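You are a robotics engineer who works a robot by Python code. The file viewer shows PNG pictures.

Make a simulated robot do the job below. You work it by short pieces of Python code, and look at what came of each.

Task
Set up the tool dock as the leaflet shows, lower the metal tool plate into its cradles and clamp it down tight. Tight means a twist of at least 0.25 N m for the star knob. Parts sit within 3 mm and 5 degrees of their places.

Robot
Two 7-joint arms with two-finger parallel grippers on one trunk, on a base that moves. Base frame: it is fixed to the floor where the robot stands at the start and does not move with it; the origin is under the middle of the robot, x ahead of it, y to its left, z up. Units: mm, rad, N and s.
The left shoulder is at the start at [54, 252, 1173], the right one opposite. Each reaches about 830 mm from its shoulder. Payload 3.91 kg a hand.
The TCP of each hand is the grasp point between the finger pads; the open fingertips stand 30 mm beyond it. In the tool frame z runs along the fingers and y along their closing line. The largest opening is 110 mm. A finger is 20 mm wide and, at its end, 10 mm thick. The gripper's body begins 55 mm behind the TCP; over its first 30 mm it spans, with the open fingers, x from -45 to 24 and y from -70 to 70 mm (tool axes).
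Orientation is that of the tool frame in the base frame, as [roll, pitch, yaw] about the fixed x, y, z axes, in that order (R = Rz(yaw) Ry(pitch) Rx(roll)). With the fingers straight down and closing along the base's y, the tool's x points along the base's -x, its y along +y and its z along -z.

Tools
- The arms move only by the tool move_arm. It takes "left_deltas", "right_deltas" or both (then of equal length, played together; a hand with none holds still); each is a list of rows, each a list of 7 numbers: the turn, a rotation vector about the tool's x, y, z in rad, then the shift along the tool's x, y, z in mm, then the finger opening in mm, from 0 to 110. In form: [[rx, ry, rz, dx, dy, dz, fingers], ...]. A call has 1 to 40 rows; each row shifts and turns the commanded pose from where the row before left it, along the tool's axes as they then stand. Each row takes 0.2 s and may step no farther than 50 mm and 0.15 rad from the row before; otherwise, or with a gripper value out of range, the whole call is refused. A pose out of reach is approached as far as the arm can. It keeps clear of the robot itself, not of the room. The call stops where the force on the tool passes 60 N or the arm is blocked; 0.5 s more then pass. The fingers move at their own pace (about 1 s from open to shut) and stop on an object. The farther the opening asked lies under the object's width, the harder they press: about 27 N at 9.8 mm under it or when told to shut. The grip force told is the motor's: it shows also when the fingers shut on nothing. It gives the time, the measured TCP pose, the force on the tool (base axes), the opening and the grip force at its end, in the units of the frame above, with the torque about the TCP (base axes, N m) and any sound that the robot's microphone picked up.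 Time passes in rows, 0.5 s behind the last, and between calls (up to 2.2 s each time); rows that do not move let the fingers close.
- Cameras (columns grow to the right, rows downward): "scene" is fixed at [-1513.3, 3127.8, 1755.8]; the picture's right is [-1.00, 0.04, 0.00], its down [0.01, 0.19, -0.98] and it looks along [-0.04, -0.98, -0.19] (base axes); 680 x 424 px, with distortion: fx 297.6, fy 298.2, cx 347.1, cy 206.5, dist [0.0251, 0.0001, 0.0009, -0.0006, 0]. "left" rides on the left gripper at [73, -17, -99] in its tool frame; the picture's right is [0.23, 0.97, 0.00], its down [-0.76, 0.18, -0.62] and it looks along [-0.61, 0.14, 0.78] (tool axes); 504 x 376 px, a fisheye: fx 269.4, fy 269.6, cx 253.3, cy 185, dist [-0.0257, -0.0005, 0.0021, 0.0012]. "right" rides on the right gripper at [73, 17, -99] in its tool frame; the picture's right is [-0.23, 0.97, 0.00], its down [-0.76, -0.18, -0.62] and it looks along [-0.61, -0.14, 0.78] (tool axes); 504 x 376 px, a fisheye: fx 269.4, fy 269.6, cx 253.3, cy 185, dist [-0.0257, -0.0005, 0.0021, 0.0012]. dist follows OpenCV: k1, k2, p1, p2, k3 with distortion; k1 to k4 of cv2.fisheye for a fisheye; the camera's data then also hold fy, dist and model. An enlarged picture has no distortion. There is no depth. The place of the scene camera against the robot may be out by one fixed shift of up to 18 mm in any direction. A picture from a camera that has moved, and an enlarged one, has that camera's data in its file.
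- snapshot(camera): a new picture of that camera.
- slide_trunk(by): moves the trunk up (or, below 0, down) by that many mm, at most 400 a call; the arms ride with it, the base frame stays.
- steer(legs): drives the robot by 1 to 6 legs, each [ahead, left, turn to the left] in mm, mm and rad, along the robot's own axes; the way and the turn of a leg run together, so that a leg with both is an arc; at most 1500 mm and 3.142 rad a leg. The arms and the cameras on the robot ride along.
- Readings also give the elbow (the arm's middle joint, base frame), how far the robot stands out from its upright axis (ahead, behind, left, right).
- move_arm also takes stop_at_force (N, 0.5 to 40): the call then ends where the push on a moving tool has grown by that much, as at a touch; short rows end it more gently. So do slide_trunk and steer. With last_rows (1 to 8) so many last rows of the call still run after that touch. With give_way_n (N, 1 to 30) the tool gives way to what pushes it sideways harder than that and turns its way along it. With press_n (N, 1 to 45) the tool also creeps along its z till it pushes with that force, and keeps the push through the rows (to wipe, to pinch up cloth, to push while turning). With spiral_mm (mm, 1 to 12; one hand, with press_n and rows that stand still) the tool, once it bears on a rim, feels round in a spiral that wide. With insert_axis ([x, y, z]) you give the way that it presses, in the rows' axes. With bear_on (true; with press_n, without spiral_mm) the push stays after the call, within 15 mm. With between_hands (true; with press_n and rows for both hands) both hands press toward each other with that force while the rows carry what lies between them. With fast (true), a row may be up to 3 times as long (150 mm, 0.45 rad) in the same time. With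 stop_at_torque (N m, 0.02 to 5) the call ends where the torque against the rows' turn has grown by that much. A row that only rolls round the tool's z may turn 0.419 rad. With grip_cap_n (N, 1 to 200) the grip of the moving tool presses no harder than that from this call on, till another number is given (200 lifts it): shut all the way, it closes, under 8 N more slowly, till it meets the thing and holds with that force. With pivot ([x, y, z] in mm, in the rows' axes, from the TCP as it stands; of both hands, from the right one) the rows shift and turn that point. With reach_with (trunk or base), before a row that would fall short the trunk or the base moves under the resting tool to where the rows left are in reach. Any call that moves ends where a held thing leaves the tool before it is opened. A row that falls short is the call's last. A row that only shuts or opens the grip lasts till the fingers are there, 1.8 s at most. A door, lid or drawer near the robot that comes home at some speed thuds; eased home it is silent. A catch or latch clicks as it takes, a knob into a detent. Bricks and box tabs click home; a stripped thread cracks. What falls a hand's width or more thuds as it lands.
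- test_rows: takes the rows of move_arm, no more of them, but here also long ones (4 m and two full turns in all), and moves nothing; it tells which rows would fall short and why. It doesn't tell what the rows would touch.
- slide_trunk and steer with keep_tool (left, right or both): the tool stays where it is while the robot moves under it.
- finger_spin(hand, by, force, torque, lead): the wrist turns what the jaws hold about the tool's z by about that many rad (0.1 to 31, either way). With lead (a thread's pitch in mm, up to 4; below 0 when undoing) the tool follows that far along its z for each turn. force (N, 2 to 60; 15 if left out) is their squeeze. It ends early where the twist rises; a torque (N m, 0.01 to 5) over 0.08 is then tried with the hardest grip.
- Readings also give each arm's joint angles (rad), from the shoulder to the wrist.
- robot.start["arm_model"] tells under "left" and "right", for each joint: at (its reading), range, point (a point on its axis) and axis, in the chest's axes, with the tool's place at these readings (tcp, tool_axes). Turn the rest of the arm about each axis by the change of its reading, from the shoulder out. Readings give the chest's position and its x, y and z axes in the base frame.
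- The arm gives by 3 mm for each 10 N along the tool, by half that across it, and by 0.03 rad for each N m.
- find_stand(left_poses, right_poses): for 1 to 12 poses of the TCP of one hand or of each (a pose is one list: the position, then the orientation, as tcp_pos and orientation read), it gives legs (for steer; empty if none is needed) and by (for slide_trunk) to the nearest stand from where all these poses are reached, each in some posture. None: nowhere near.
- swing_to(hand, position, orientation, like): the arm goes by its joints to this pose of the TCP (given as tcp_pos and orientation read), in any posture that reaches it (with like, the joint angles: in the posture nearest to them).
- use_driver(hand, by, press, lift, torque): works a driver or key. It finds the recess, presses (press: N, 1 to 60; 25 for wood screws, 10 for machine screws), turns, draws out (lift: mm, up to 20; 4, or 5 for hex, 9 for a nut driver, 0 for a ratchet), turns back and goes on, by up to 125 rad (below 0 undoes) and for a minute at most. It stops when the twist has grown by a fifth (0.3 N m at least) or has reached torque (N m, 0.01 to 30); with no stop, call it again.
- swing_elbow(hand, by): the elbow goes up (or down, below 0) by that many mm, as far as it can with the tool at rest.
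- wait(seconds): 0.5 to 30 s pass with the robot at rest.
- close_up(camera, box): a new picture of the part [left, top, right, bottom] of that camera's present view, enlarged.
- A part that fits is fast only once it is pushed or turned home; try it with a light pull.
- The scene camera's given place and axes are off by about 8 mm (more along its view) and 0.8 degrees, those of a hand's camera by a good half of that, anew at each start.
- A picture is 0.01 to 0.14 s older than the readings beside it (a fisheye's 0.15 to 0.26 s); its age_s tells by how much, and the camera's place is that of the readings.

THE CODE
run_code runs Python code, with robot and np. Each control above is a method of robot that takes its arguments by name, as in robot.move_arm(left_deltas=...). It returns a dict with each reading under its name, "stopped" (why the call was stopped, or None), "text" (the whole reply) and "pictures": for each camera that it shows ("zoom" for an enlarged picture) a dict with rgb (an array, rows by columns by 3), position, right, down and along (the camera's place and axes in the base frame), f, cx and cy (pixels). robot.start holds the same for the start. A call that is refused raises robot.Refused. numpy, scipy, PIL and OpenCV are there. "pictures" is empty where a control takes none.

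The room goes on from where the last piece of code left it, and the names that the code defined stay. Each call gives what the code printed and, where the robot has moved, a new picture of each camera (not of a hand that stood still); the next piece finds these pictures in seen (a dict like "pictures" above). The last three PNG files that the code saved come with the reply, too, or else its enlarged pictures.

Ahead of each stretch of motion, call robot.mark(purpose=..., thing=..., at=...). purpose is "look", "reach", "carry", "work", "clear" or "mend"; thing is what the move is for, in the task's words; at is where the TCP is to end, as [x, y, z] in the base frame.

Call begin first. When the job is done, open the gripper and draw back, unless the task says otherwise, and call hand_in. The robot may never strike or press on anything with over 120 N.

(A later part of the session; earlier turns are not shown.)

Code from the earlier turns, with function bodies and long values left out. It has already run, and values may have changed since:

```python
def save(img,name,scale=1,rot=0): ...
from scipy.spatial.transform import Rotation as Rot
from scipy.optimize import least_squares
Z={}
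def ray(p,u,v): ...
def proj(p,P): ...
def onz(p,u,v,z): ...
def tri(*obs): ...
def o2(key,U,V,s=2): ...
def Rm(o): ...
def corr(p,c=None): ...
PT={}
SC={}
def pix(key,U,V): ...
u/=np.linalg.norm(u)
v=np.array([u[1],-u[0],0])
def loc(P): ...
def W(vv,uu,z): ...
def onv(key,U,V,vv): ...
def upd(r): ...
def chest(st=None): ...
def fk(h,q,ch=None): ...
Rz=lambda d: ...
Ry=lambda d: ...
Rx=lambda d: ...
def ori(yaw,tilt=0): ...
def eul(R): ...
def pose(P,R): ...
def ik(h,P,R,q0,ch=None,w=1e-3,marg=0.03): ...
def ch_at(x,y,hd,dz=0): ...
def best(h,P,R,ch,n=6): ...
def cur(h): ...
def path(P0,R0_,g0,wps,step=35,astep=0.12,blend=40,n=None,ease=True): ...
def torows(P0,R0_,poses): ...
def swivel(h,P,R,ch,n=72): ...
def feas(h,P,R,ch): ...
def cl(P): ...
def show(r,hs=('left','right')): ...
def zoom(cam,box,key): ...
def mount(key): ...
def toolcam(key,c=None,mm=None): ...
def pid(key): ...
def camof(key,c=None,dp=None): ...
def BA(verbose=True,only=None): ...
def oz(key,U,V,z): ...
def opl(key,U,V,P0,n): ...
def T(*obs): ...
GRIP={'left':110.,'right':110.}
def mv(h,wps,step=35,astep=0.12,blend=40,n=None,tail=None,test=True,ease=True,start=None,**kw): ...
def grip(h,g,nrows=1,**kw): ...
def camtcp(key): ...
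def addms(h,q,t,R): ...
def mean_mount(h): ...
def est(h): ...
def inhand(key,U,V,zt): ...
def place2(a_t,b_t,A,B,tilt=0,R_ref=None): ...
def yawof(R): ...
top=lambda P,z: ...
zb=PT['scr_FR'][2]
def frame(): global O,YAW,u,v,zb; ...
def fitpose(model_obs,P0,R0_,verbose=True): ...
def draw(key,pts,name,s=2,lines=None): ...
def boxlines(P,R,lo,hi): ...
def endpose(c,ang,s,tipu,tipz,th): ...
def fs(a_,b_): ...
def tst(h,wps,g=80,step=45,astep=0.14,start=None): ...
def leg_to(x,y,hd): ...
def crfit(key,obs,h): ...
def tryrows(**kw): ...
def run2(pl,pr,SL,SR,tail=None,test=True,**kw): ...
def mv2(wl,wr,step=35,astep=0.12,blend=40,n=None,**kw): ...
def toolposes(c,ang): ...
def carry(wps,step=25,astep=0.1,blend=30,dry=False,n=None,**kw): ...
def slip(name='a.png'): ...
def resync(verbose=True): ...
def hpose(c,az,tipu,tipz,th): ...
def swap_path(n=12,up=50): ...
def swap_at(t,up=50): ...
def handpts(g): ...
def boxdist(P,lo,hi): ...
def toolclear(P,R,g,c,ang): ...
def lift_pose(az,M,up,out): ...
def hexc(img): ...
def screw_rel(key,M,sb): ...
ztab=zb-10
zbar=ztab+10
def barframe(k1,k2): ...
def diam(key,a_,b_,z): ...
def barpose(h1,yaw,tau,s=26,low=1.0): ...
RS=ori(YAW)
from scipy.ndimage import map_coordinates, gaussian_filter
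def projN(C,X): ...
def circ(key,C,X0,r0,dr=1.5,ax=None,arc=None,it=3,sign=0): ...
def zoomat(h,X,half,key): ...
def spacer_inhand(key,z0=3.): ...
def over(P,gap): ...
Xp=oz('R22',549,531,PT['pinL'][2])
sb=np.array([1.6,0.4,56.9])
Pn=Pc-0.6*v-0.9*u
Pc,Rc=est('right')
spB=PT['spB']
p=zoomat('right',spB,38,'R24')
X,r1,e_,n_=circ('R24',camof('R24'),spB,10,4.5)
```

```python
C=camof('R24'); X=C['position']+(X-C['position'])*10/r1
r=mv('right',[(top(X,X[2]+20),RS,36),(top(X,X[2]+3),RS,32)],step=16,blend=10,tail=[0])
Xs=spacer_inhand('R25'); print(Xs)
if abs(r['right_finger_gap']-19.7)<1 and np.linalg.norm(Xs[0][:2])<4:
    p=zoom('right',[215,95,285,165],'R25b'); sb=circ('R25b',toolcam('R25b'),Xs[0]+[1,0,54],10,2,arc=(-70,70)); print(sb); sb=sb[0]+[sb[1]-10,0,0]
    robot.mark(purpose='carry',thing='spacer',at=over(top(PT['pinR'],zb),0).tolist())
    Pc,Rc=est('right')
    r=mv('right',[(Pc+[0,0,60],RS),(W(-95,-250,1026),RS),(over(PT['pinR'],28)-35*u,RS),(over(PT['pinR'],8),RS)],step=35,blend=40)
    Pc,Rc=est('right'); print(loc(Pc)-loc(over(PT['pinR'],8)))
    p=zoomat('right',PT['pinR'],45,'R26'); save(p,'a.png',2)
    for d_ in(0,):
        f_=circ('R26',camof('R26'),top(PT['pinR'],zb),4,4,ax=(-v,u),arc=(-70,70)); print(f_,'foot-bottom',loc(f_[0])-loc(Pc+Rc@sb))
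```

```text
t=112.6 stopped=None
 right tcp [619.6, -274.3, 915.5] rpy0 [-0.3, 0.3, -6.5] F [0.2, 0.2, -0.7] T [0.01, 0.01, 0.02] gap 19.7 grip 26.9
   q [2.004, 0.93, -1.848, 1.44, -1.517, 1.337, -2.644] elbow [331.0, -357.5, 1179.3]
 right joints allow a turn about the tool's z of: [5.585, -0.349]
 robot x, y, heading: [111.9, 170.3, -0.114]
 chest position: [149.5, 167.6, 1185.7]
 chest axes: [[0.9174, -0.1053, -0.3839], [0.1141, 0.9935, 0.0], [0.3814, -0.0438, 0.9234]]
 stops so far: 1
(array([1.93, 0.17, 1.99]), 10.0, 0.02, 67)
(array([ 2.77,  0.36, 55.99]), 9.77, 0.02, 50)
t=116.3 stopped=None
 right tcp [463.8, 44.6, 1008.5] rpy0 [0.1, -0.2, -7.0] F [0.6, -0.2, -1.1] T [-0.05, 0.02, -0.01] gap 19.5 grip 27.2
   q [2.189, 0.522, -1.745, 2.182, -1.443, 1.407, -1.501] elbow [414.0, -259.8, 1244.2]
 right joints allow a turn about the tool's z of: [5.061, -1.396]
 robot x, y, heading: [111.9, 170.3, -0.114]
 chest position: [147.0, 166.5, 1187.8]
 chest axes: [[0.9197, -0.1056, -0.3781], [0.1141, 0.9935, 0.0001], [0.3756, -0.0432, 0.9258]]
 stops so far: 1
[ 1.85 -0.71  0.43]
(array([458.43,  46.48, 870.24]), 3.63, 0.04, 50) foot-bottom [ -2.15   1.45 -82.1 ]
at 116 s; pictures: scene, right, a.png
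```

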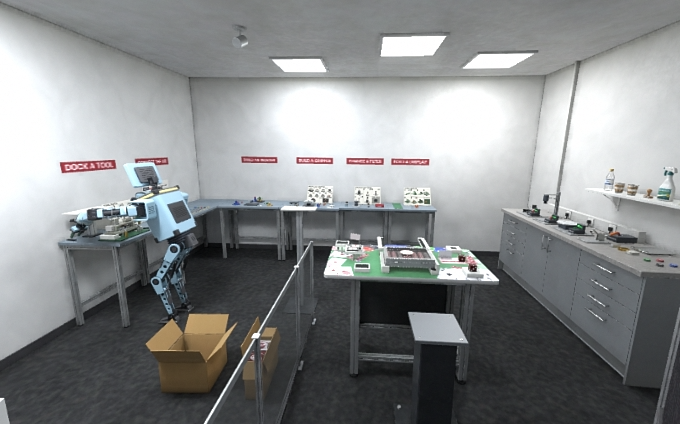

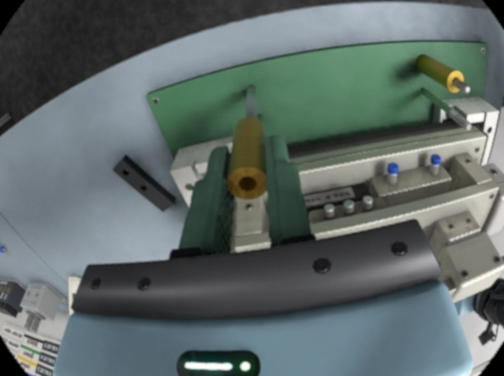

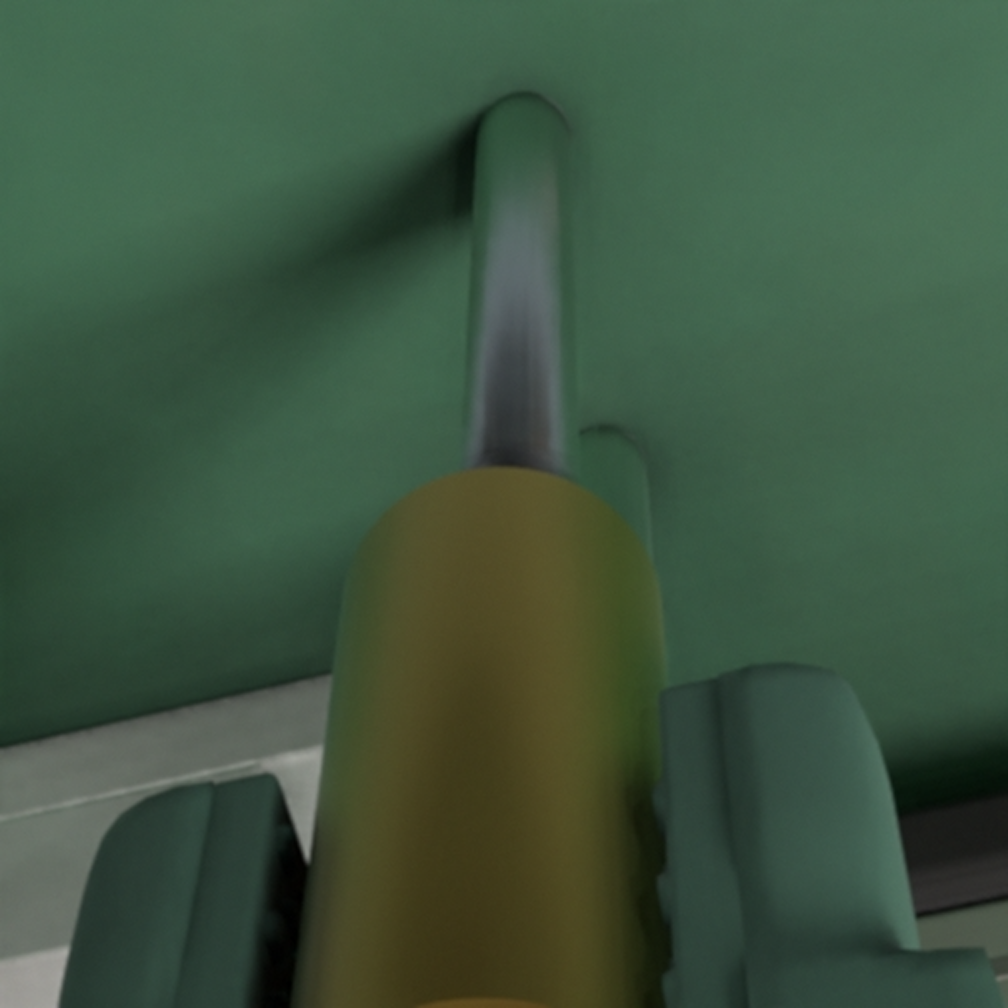

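```python
Pn=Pc-1.8*v+1.4*u
r=mv('right',[(Pn-[0,0,4],RS),(top(Pn,zb+sb[2]-2),RS)],step=5,blend=1,stop_at_force=8)
Pc,Rc=est('right'); print(loc(Pc+Rc@sb)-loc(top(PT['pinR'],zb)))
```

```text
t=120.8 stopped=stopped in row 19 (right hand): the force on the tool changed by as much as was asked; the commanded pose now lies on the row's line, as far along as the tool got
 right tcp [461.0, 47.3, 928.3] rpy0 [0.1, 0.2, -6.4] F [-3.5, -1.3, 0.6] T [-0.05, 0.08, 0.0] gap 19.5 grip 26.2
   q [2.075, 0.49, -1.869, 2.169, -1.634, 1.312, -1.471] elbow [427.7, -252.5, 1197.9]
 right joints allow a turn about the tool's z of: [4.538, -1.396]
 robot x, y, heading: [111.9, 170.3, -0.114]
 chest position: [150.3, 167.7, 1183.1]
 chest axes: [[0.9157, -0.1051, -0.3879], [0.1141, 0.9935, 0.0001], [0.3853, -0.0443, 0.9217]]
 stops so far: 1
 stopped in row 19 (right hand): the force on the tool changed by as much as was asked; the commanded pose now lies on the row's line, as far along as the tool got
[0.41 0.45 0.53]
at 121 s; pictures: scene, right
```

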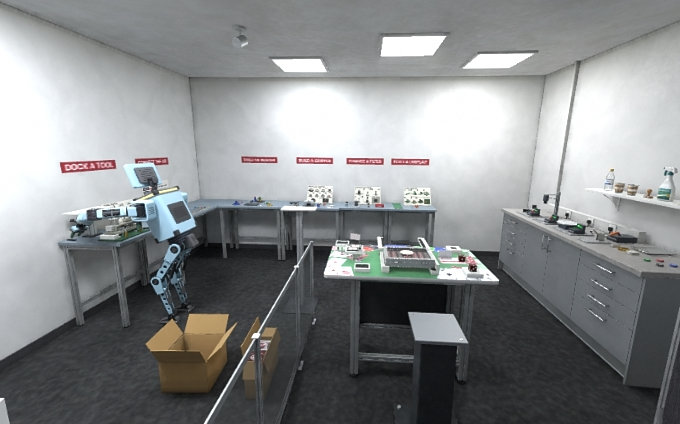

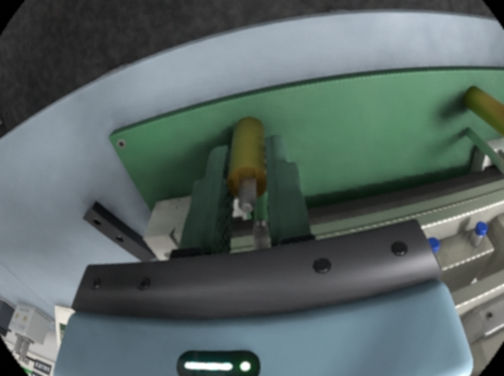

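```python
h1,e1,e2=barframe('barR_h1','barR_h2'); yR=np.degrees(np.arctan2(e1[1],e1[0])); gB=h1+22*e1
robot.mark(purpose='clear',thing='spacer',at=top(Pc,995).tolist())
grip('right',38)
robot.mark(purpose='reach',thing='clamp bar',at=top(gB,ztab+31.5).tolist())
r=mv('right',[(top(Pc,1000),RS,38),(W(-70,-225,1000),ori(yR-5),44),(top(gB,955),ori(yR),44),(top(gB,925),ori(yR),44)],step=32,blend=30)
p=zoomat('right',h1+20*e1,70,'R27'); save(p,'a.png',1)
C=camof('R27')
A1=circ('R27',C,top(PT['barR_h1'],zbar),4.8,3.5); A2=circ('R27',C,top(PT['barR_h2'],zbar),4.8,3.5); print(A1,A2,PT['barR_h1'],np.linalg.norm(A1[0]-A2[0]))
```

```text
t=121.6 stopped=None
 right tcp [462.4, 46.4, 928.7] rpy0 [0.1, 0.1, -6.4] F [-0.7, 0.0, 0.2] T [0.03, -0.03, -0.01] gap 37.7 grip 0.0
   q [2.073, 0.49, -1.869, 2.168, -1.634, 1.312, -1.471] elbow [427.7, -252.5, 1197.9]
 right joints allow a turn about the tool's z of: [4.538, -1.396]
 robot x, y, heading: [111.9, 170.3, -0.112]
 chest position: [150.6, 167.7, 1183.2]
 chest axes: [[0.9156, -0.1051, -0.3881], [0.1141, 0.9935, 0.0], [0.3855, -0.0443, 0.9216]]
 stops so far: 1
t=124.3 stopped=None
 right tcp [515.9, -121.7, 923.9] rpy0 [-0.0, 0.1, 17.5] F [0.2, -0.9, -0.7] T [0.01, -0.02, 0.01] gap 43.6 grip 0.0
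   q [2.082, 0.934, -1.881, 2.065, -1.625, 1.344, -2.433] elbow [331.4, -361.9, 1186.2]
 right joints allow a turn about the tool's z of: [5.411, -0.524]
 robot x, y, heading: [111.9, 170.3, -0.114]
 chest position: [150.7, 167.2, 1178.5]
 chest axes: [[0.9124, -0.1048, -0.3956], [0.1141, 0.9935, 0.0], [0.393, -0.0451, 0.9184]]
 stops so far: 1
(array([ 495.07, -129.42,  870.24]), 4.48, 0.05, 69) (array([ 523.25, -120.67,  870.24]), 4.44, 0.09, 72) [ 494.81 -128.92  870.47] 29.509719675812917
at 124 s; pictures: scene, right, a.png
```

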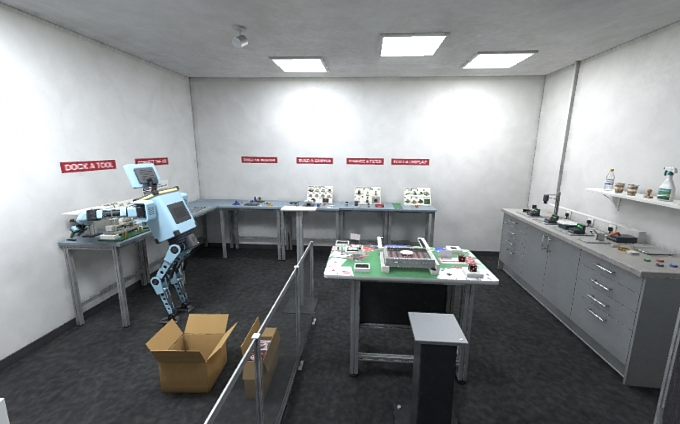

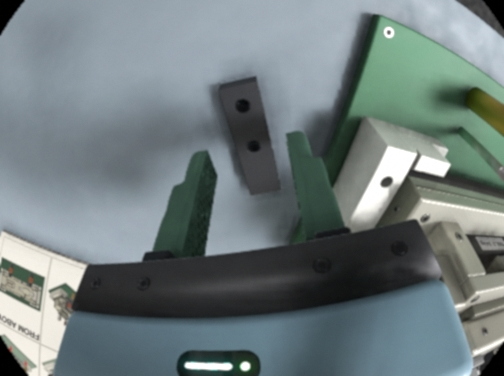

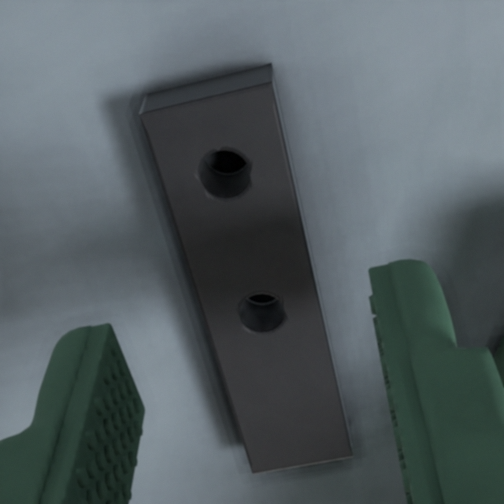

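```python
def regpose(obs,verbose=True):
    """small correction (shift, yaw) of this picture's camera from known points: obs=(key,X_measured_on_its_plane,name)"""
    C=camof(obs[0][0])
    def f(x):
        r=[]
        for key,Xm,Xt in obs:
            d=Xm-C['position']; d=Rot.from_rotvec(x[3:]).as_matrix()@d; o=C['position']+x[:3]
            Xi=o+d*(Xt[2]-o[2])/d[2]; r+=list((Xi-Xt)[:2]/(0.25+0.001*np.linalg.norm(d)))
        return np.array(r+list(x[:3]/2.0)+list(x[3:]/0.002))
    s=least_squares(f,np.zeros(6))
    if verbose: print('cam corr v,u,z',s.x[:3]@v,s.x[:3]@u,s.x[2],np.degrees(s.x[3:]),'res',s.fun[:-6])
    return s.x
zoomat('right',PT['scr_FR'],18,'R27a'); a_=circ('R27a',camof('R27a'),PT['scr_FR'],4,3.5)
hF_=top(PT['dowRF'],zb+38.3); zoomat('right',hF_,18,'R27b'); b_=circ('R27b',camof('R27b'),hF_,4.5,3.5)
print(a_,loc(a_[0])-loc(PT['scr_FR']),b_,loc(b_[0])-loc(hF_))
x=regpose([('R27',a_[0],PT['scr_FR']),('R27',b_[0],hF_),('R27',A1[0],top(PT['barR_h1'],zbar)),('R27',A2[0],top(PT['barR_h2'],zbar))])
save(np.hstack([Z['R27a']['rgb'],Z['R27b']['rgb']]),'a.png')
```

```text
(array([435.35, -47.69, 870.24]), 1.73, 0.05, 72) [ 1.53 -1.99  0.  ] (array([516.78, -42.45, 908.54]), 4.31, 0.01, 72) [ 1.   -1.41  0.  ]
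cam corr v,u,z -1.1888669819723643 0.6284545468712576 1.4224779136773618 [-0.02  0.01  0.02] res [ 0.34 -1.7   1.65  0.63 -0.75  0.49 -1.16  0.49]
at 124 s; pictures: a.png
```

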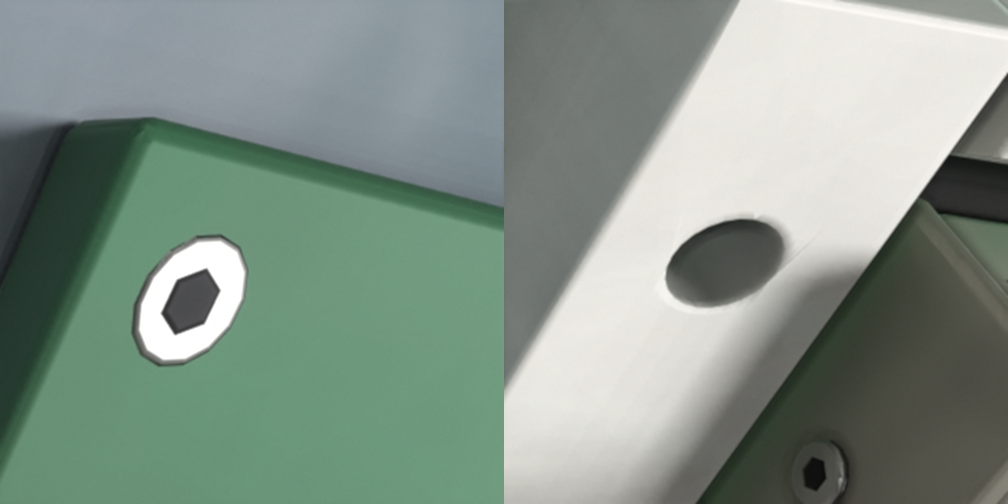

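```python
e=A2[0]-A1[0]; e/=np.linalg.norm(e); yR=np.degrees(np.arctan2(e[1],e[0])); gB=A1[0]+22*e+0.6*e; print(yR)
r=mv('right',[(top(gB,ztab+45),ori(yR),36),(top(gB,ztab+30.2),ori(yR),34)],step=8,blend=5,stop_at_force=6)
r=grip('right',0)
def bar_inhand(key,h,z0,guess1,guess2,ax=None):
    C=toolcam(key); 
    for i in range(2):
        A1=circ(key,C,guess1,4.5,3 if i==0 else 1,ax=ax); A2=circ(key,C,guess2,4.5,3 if i==0 else 1,ax=ax)
        k=30/np.linalg.norm(A1[0]-A2[0]); guess1=C['position']+(A1[0]-C['position'])*k; guess2=C['position']+(A2[0]-C['position'])*k
    print(A1[1:],A2[1:]); return guess1,guess2
p=zoom('right',[190,70,310,210],'R28'); save(p,'a.png',2)
b1,b2=bar_inhand('R28','right',21,np.array([22,0,21.5]),np.array([-8,0,21.5])); print(b1,b2)
```

```text
17.255462602117422
t=126.5 stopped=None
 right tcp [517.2, -121.7, 890.3] rpy0 [-0.1, 0.1, 17.1] F [-0.4, 0.3, -0.4] T [0.0, 0.0, -0.02] gap 34.0 grip 0.1
   q [2.023, 0.911, -1.923, 2.028, -1.684, 1.279, -2.424] elbow [337.6, -353.7, 1173.3]
 right joints allow a turn about the tool's z of: [5.411, -0.524]
 robot x, y, heading: [111.9, 170.3, -0.114]
 chest position: [150.6, 166.9, 1181.0]
 chest axes: [[0.9137, -0.1049, -0.3927], [0.1141, 0.9935, 0.0], [0.3901, -0.0448, 0.9197]]
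 stops so far: 1
t=127.2 stopped=None
 right tcp [517.1, -121.6, 890.4] rpy0 [-0.1, 0.1, 17.1] F [-0.3, 0.4, 0.9] T [-0.03, 0.0, 0.03] gap 23.8 grip 27.1
   q [2.023, 0.911, -1.923, 2.028, -1.684, 1.279, -2.424] elbow [337.6, -353.7, 1173.3]
 right joints allow a turn about the tool's z of: [5.411, -0.524]
 robot x, y, heading: [111.9, 170.3, -0.114]
 chest position: [150.6, 167.0, 1181.0]
 chest axes: [[0.9137, -0.1049, -0.3927], [0.1141, 0.9935, 0.0], [0.3901, -0.0448, 0.9197]]
 stops so far: 1
(4.53, 0.04, 65) (4.5, 0.09, 68)
[22.4  -0.08 20.62] [-7.6  -0.12 20.62]
at 127 s; pictures: scene, right, a.png
```

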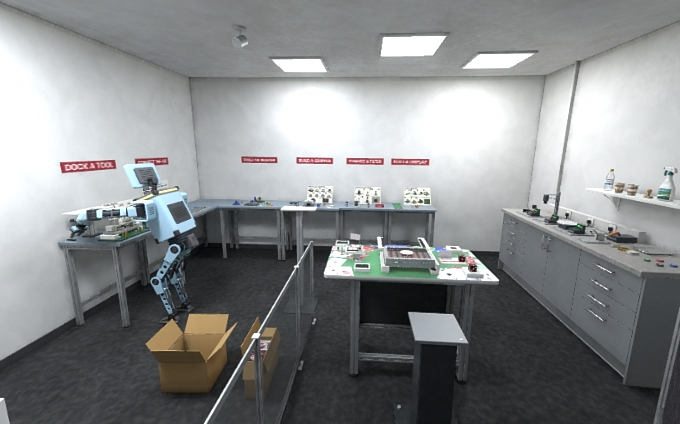

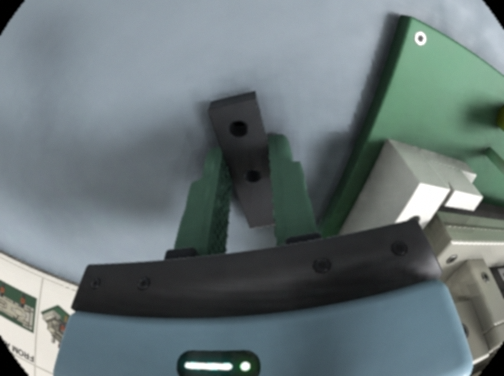

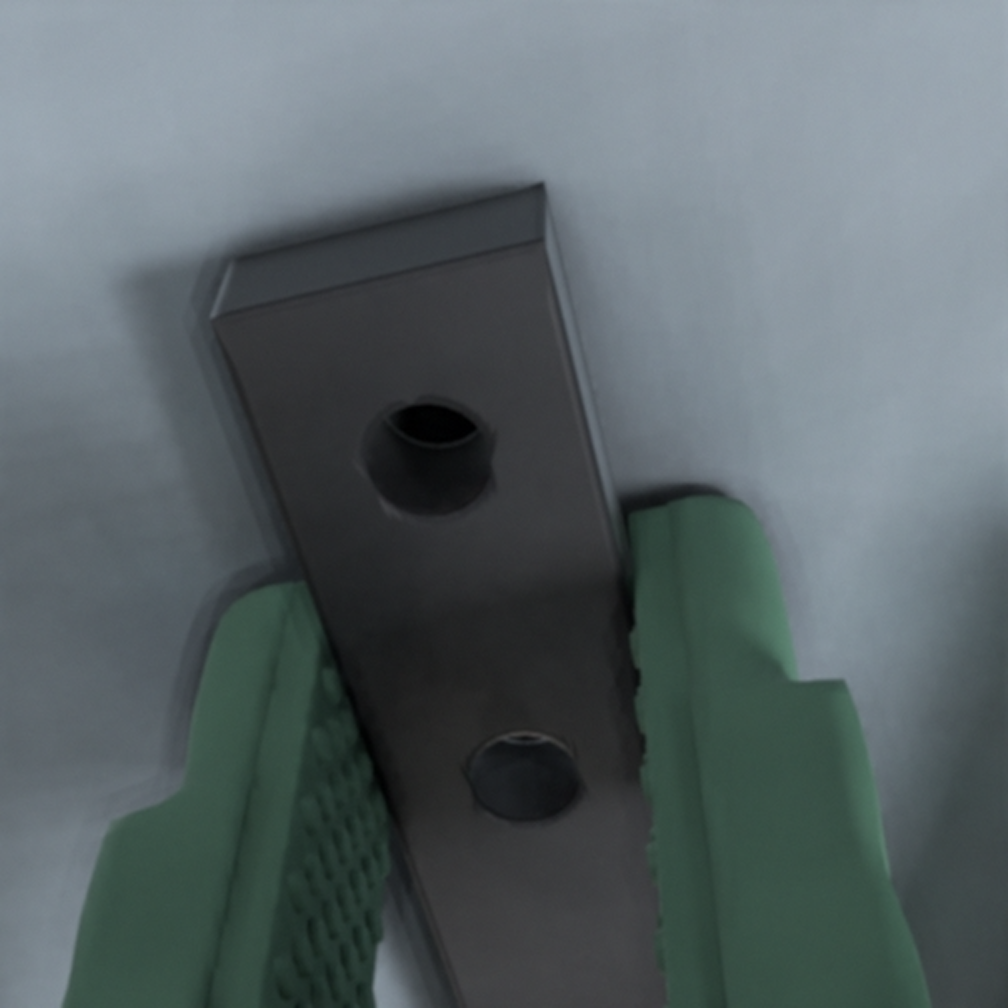

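```python
zsp=zb+54
Pt,Rt=place2(b1,b2,top(PT['pinR'],zsp+10),top(PT['studR'],zsp+10)); print(loc(Pt),yawof(Rt))
Rt=ori(YAW+ (yawof(Rt)-YAW)*0.3); Pt=top(PT['studR'],zsp+10)-Rt@b2
Pc,Rc=est('right')
robot.mark(purpose='carry',thing='clamp bar',at=Pt.tolist())
hov=Pt+[0,0,36]-5*v
r=mv('right',[(Pc+[0,0,50],Rc),(W(-95,-200,hov[2]+8),Rt),(hov-40*u-5*v+[0,0,3],Rt),(hov,Rt)],step=28,blend=25)
Pc,Rc=est('right'); print(loc(Pc)-loc(hov))
p=zoom('right',[185,55,315,215],'R29'); save(p,'a.png',2)
p=zoom('scene',[108,218,138,242],'S29'); save(p,'b.png',2)
print(bar_inhand('R29','right',21,b1,b2))
```

```text
[-89.58 -87.8   84.62] -6.779669602316503
t=129.9 stopped=None
 right tcp [474.0, 46.2, 992.6] rpy0 [-0.1, -0.2, -6.3] F [-0.2, 0.0, -1.5] T [0.03, 0.02, 0.0] gap 23.8 grip 26.9
   q [2.162, 0.508, -1.754, 2.149, -1.48, 1.407, -1.525] elbow [421.3, -255.2, 1229.2]
 right joints allow a turn about the tool's z of: [4.538, -1.396]
 robot x, y, heading: [111.9, 170.3, -0.114]
 chest position: [149.1, 167.3, 1182.4]
 chest axes: [[0.9163, -0.1052, -0.3865], [0.1141, 0.9935, 0.0001], [0.384, -0.0442, 0.9223]]
 stops so far: 1
[-3.12  0.54  1.35]
(4.8, 0.06, 64) (4.44, 0.06, 71)
(array([23.89,  0.36, 18.38]), array([-6.11,  0.24, 18.38]))
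at 130 s; pictures: scene, right, a.png, b.png
```

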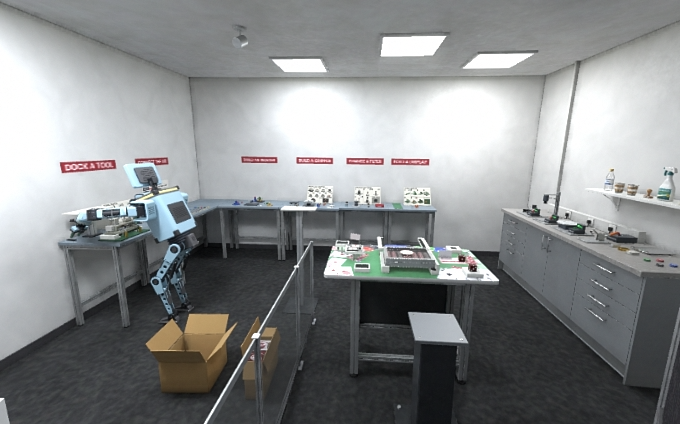

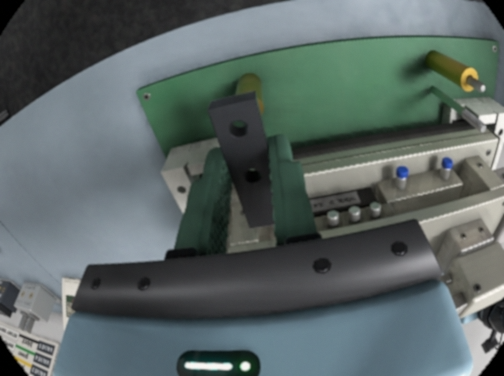

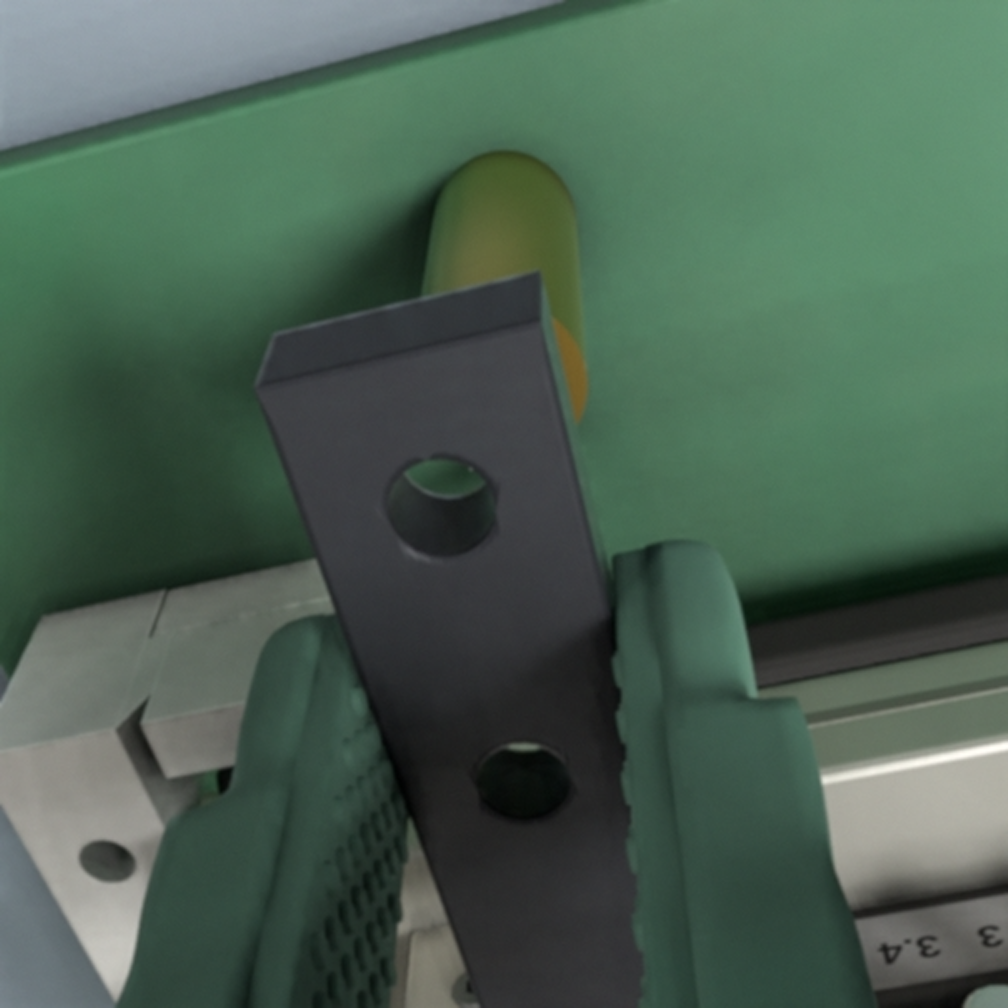

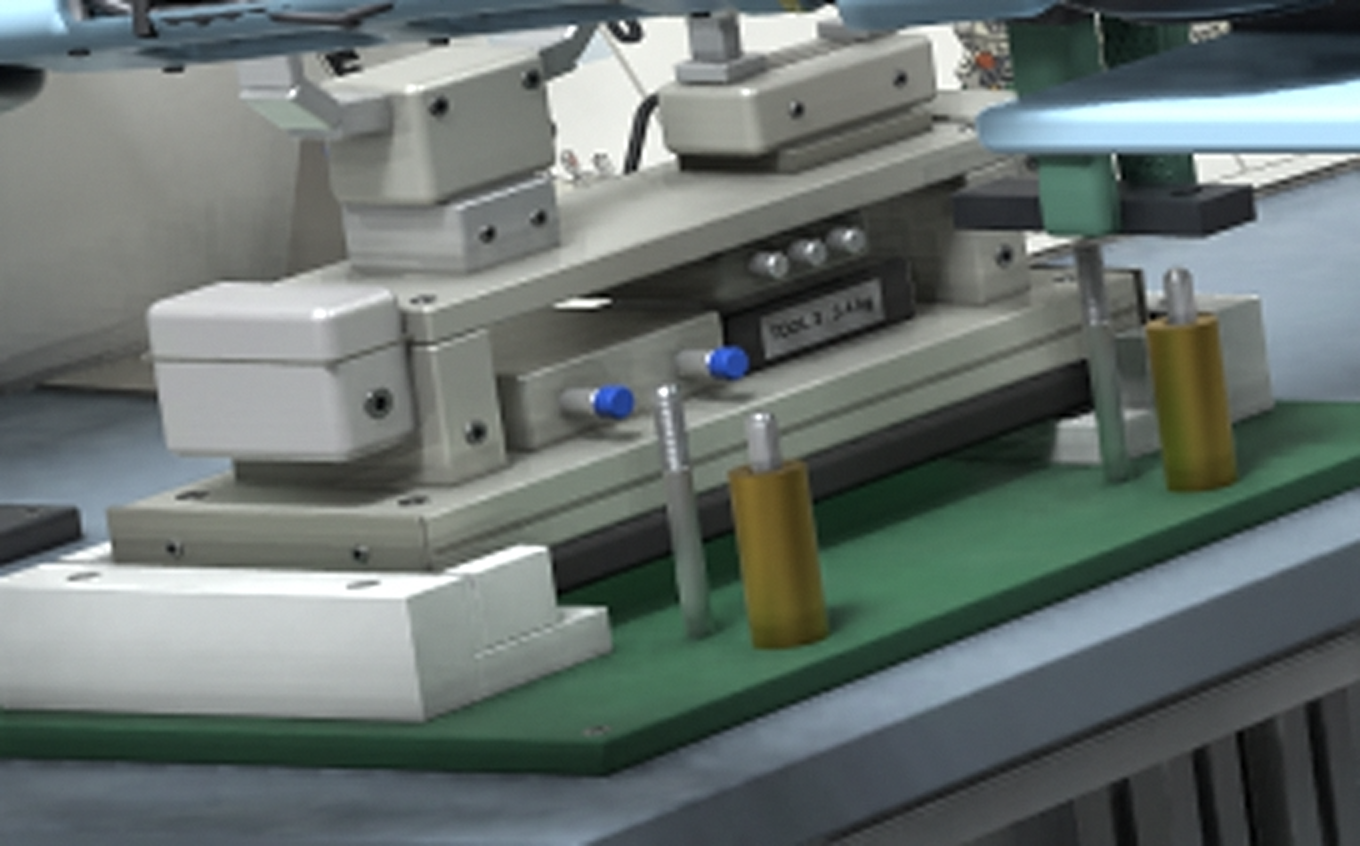

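```python
print(inhand('R28',213,320,20.6),inhand('R28',545,240,20.6),inhand('R29',257,388,20.6),inhand('R29',541,322,20.6))
print('holes by eye',inhand('R29',441,507,20.6),inhand('R29',524,782,20.6))
def meas(h,name,X,r0,key,dr=3.5,half=18,**kw):
    zoomat(h,X,half,key); a_=circ(key,camof(key),X,r0,dr,**kw); print(name,loc(a_[0])-loc(X),a_[1:]); return (key,a_[0],np.array(X))
ob=[meas('right','scrFR',PT['scr_FR'],3.5,'m1'),meas('right','holeRF',top(PT['dowRF'],zb+38.3),4.4,'m2'),meas('right','spacer foot',top(PT['pinR'],zb),10,'m3',half=26,ax=(-v,u),arc=(-75,75)),meas('right','scrFL',PT['scr_FL'],3.5,'m4',half=10),meas('right','studL',PT['studL'],3,'m5',half=14,dr=2.5)]
save(np.hstack([Z['m%d'%i]['rgb'][::2,::2] for i in range(1,6)]),'a.png')
x=regpose(ob[:4])
```

```text
[ 36.3  -11.89  20.6 ] [36.45 11.8  20.6 ] [ 36.3  -11.77  20.6 ] [36.27 11.83 20.6 ]
holes by eye [22.67 -0.07 20.6 ] [-7.46  0.   20.6 ]
scrFR [-0.12  4.2   0.  ] (2.83, 0.27, 69)
holeRF [1.47 2.23 0.  ] (4.34, 0.0, 72)
spacer foot [0.69 2.53 0.  ] (9.94, 0.02, 50)
scrFL [-0.82  2.27  0.  ] (2.71, 0.23, 72)
studL [-1.1   0.74  0.  ] (3.93, 0.16, 59)
cam corr v,u,z -0.1945963090495668 -2.8196385420773944 0.139133643770186 [ 0.04  0.05 -0.1 ] res [-1.05  2.91  1.68 -1.6   0.52 -0.66 -1.32 -0.3 ]
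at 130 s; pictures: a.png
```

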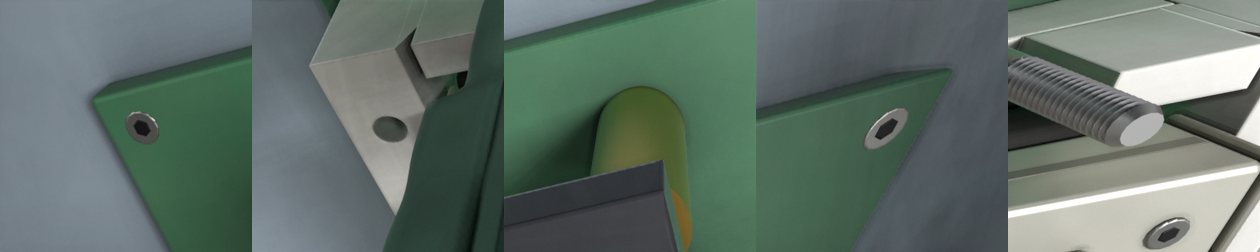

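```python
SC['m1']=SC['m4']=SC['m5']=0.5
print(loc(oz('m1',142,127.5,zb))-loc(PT['scr_FR']),loc(oz('m4',130,128,zb))-loc(PT['scr_FL']))
dlt=0.4*v+2.4*u
b1=np.array([22.6,-0.05,20.6]);b2=np.array([-7.4,-0.05,20.6])
Rt=ori(YAW); Pt=top(PT['studR'],zsp+10)+dlt-Rt@b2
print(loc(Pt)-loc(Pc))
r=mv('right',[(top(Pt,Pc[2]-2),Rt),(top(Pt,Pc[2]-5),Rt)],step=4,blend=1)
Pc,Rc=est('right'); 
o_=meas('right','spacer foot',top(PT['pinR'],zb),10,'m3',half=26,ax=(-v,u),arc=(-75,75),dr=4); print('foot - hole1',loc(o_[1])-loc(Pc+Rc@b1),'yaw',yawof(Rc)-YAW)
o_=meas('right','holeRF',top(PT['dowRF'],zb+38.3),4.4,'m2',dr=4); print(loc(o_[1])-loc(o_[2])+loc(PT['studR'])-loc(Pc+Rc@b2))
```

```text
[0.28 3.24 0.  ] [-0.33  3.34 -0.05]
[  8.72   1.79 -37.37]
t=131.5 stopped=None
 right tcp [483.4, 45.5, 986.3] rpy0 [0.1, 0.1, -6.8] F [0.3, 0.7, -1.8] T [-0.04, 0.02, 0.0] gap 23.8 grip 27.1
   q [2.147, 0.504, -1.759, 2.11, -1.485, 1.405, -1.553] elbow [421.8, -255.6, 1226.7]
 right joints allow a turn about the tool's z of: [4.538, -1.396]
 robot x, y, heading: [111.9, 170.3, -0.114]
 chest position: [149.1, 167.4, 1182.4]
 chest axes: [[0.9163, -0.1052, -0.3865], [0.1141, 0.9935, 0.0], [0.384, -0.0441, 0.9223]]
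 stops so far: 1
spacer foot [ 0.47 -0.69  0.  ] (10.04, 0.01, 50)
foot - hole1 [ -1.11  -2.28 -95.76] yaw -0.2660945938404682
holeRF [ 1.26 -1.28  0.  ] (4.34, 0.0, 72)
[ -0.48  -2.91 -14.02]
at 131 s; pictures: scene, right, 392_zoom.png, 394_zoom.png
```

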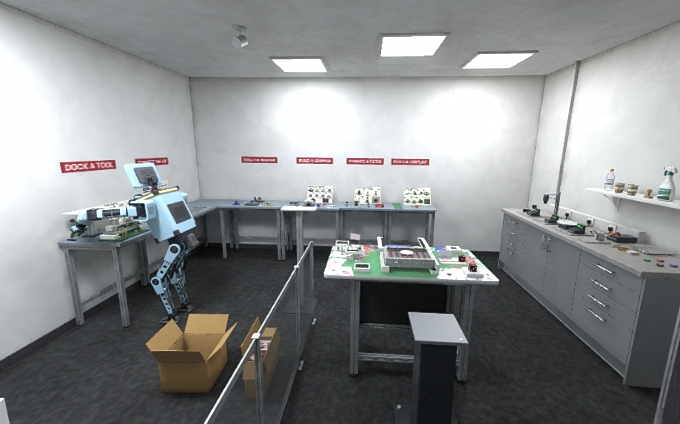

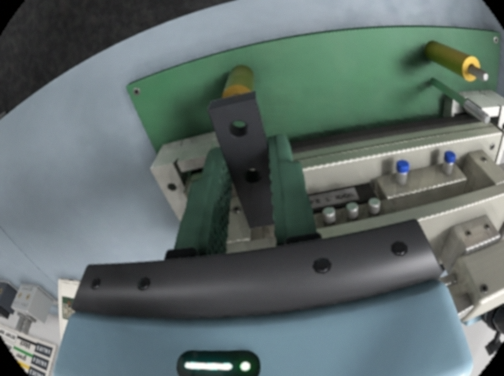

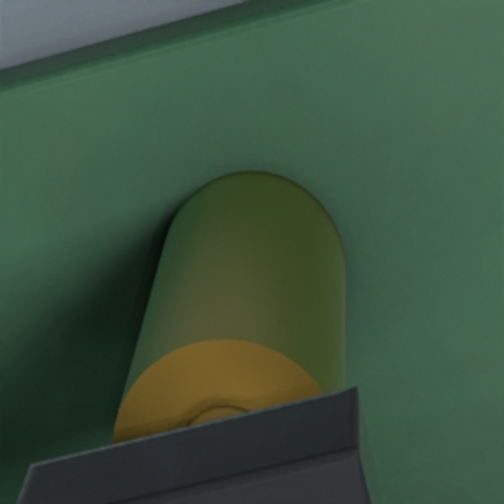

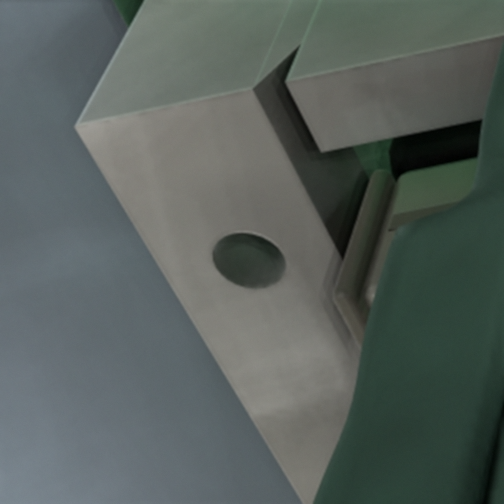

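```python
a_=circ('m3',camof('m3'),top(PT['pinR'],zsp),10,3,ax=(-v,u),arc=(-60,50)); print(a_,loc(a_[0])-loc(Pc+Rc@b1))
a2=circ('m3',camof('m3'),a_[0],4.2,0.9,ax=(-v,u),arc=(-40,40)); print(a2,loc(a2[0])-loc(Pc+Rc@b1))
Pn=Pc-1.2*v-2.4*u
r=mv('right',[(Pn-[0,0,0.5],Rt),(top(Pn,zsp+30.6-2),Rt)],step=3,blend=0.5,stop_at_force=7)
Pc,Rc=est('right'); print(loc(Pc+Rc@b2)-loc(top(PT['studR'],zsp+10)))
```

```text
(array([459.41,  44.34, 924.24]), 10.13, 0.01, 50) [ -0.5   -2.63 -41.76]
(array([10261.8 , -1173.07,   924.24]), 9881.44, 0.16, 23) [9876.72  -99.95  -41.76]
t=134.6 stopped=stopped in row 13 (right hand): the force on the tool changed by as much as was asked; the commanded pose now lies on the row's line, as far along as the tool got
 right tcp [480.1, 44.0, 959.3] rpy0 [0.1, 0.1, -6.8] F [0.4, -0.5, 1.1] T [-0.01, 0.04, 0.0] gap 23.8 grip 27.4
   q [2.096, 0.503, -1.794, 2.117, -1.555, 1.375, -1.538] elbow [425.3, -251.0, 1210.5]
 right joints allow a turn about the tool's z of: [4.538, -1.396]
 robot x, y, heading: [111.9, 170.3, -0.112]
 chest position: [148.9, 167.4, 1182.4]
 chest axes: [[0.9163, -0.1052, -0.3864], [0.1141, 0.9935, 0.0], [0.3839, -0.0441, 0.9223]]
 stops so far: 1
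 stopped in row 13 (right hand): the force on the tool changed by as much as was asked; the commanded pose now lies on the row's line, as far along as the tool got
[1.31 0.12 3.71]
at 135 s; pictures: scene, right
```

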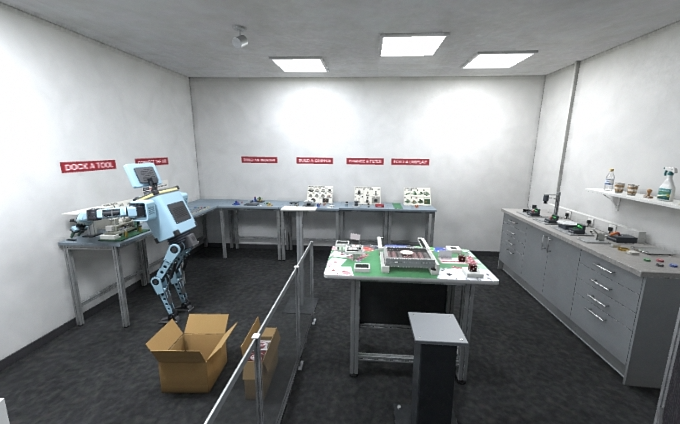

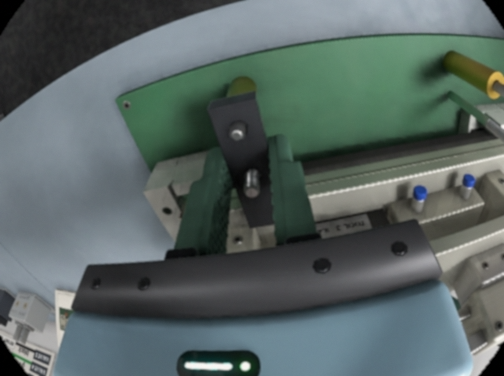

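```python
p=zoom('scene',[120,224,138,238],'S30'); save(p,'b.png',2)
p=zoom('right',[190,70,310,230],'R30'); save(p,'a.png',2)
```

```text
at 135 s; pictures: b.png, a.png
```

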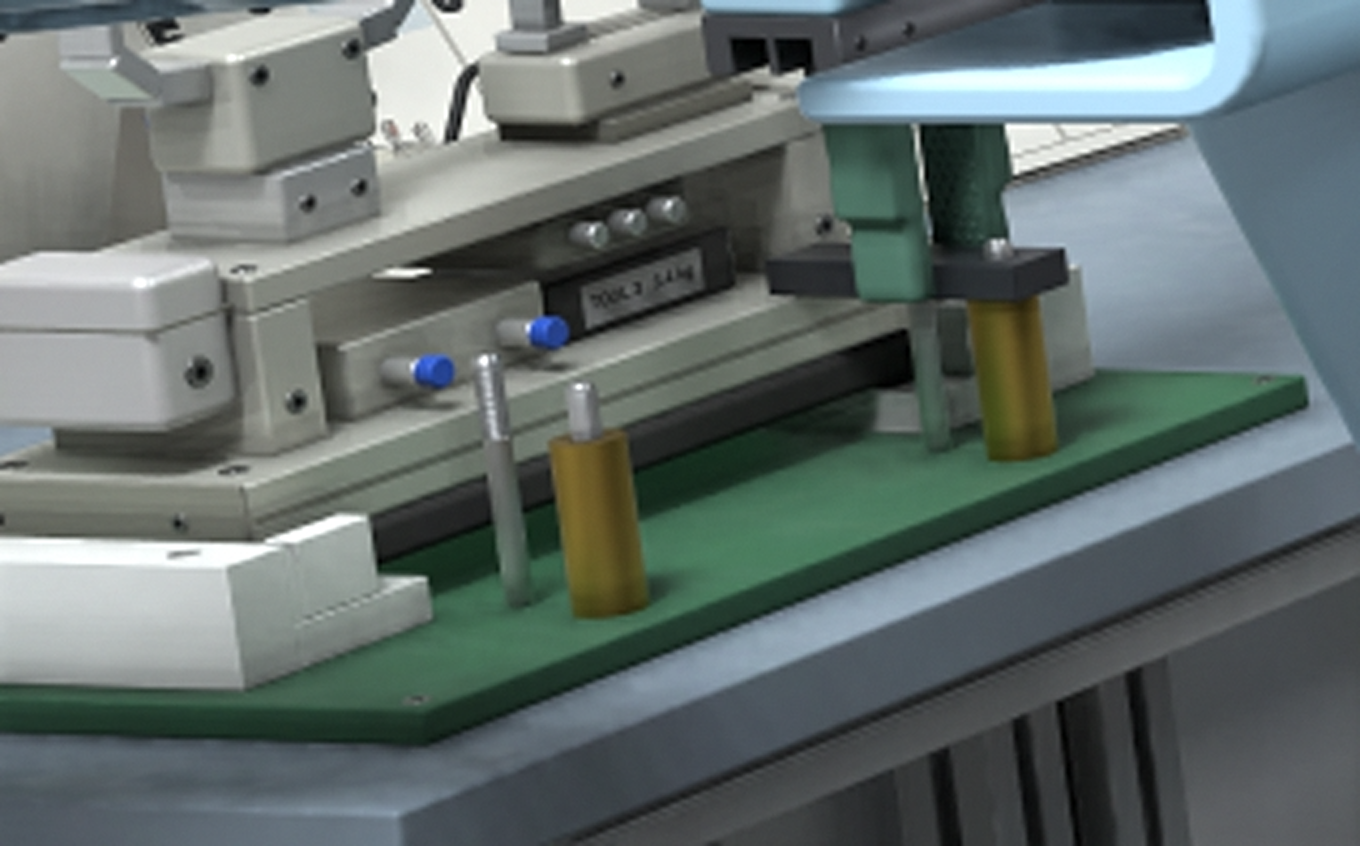

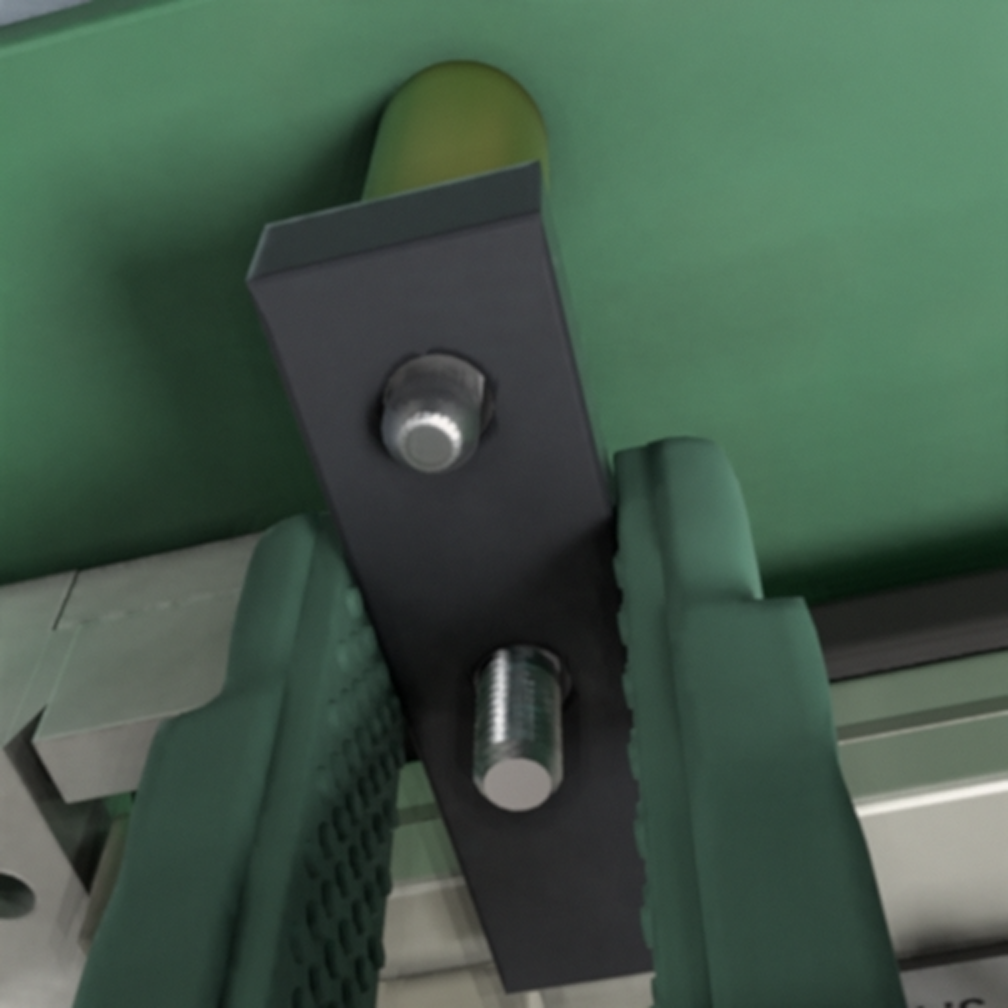

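```python
def star(key,X0,C=None):
    """centre and first lobe angle (deg, world) of a star knob's top"""
    C=C or camof(key); c=circ(key,C,X0,4,2.5); X=c[0]
    img=np.asarray(Z[key]['rgb'],float); th=np.radians(np.arange(0,360,2)); rr=np.linspace(9,24,151)
    D=np.stack([np.cos(th),np.sin(th),0*th],-1); uv=projN(C,X+rr[None,:,None]*D[:,None,:])
    I=np.stack([map_coordinates(img[...,k],[uv[...,1],uv[...,0]],order=1,mode='nearest') for k in range(3)],-1)
    ref=np.median(I[:,:12].reshape(-1,3),0); d=np.linalg.norm(I-ref,axis=-1)>0.13*np.linalg.norm(ref)
    R=rr[np.where(d.any(1),d.argmax(1),150)]
    z5=(R*np.exp(5j*th)).mean()
    return X,c[1],np.degrees(np.angle(z5))/5,R.max(),R.min(),np.median(R)
print(star('R17a',PT['knobA']),star('R17a',PT['knobB']),star('L6_cr',PT['knobA']),star('L6_cr',PT['knobB']),sep='\n')
robot.mark(purpose='clear',thing='clamp bar',at=top(Pc,992).tolist())
r=robot.move_arm(right_deltas=[[0,0,0,0,0,1.0,32],[0,0,0,0,0,0,42]]); GRIP['right']=42; show(r,('right',))
p=zoom('scene',[120,224,138,238],'S31'); save(p,'b.png',2)
```

```text
(array([703.55,   4.41, 884.84]), 4.17, np.float64(-14.885382092171787), np.float64(19.3), np.float64(13.4), np.float64(16.15))
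(array([773.78,  -1.22, 884.94]), 4.2, np.float64(-11.843632513830446), np.float64(19.9), np.float64(13.100000000000001), np.float64(16.25))
(array([703.88,   4.18, 884.84]), 4.01, np.float64(-15.158142231411114), np.float64(19.5), np.float64(13.100000000000001), np.float64(15.95))
(array([773.92,  -1.53, 884.94]), 3.85, np.float64(-11.90119232919874), np.float64(19.700000000000003), np.float64(13.0), np.float64(15.9))
t=135.2 stopped=None
 right tcp [481.1, 43.4, 957.9] rpy0 [0.1, 0.1, -6.8] F [0.0, 0.0, -0.2] T [-0.05, -0.02, 0.01] gap 42.6 grip 0.0
   q [2.094, 0.503, -1.794, 2.114, -1.557, 1.375, -1.541] elbow [424.7, -252.0, 1207.3]
 right joints allow a turn about the tool's z of: [4.538, -1.396]
 robot x, y, heading: [111.9, 170.3, -0.114]
 chest position: [149.0, 167.4, 1182.4]
 chest axes: [[0.9163, -0.1052, -0.3864], [0.1141, 0.9935, 0.0], [0.3839, -0.0441, 0.9223]]
 stops so far: 1
at 135 s; pictures: scene, right, b.png
```

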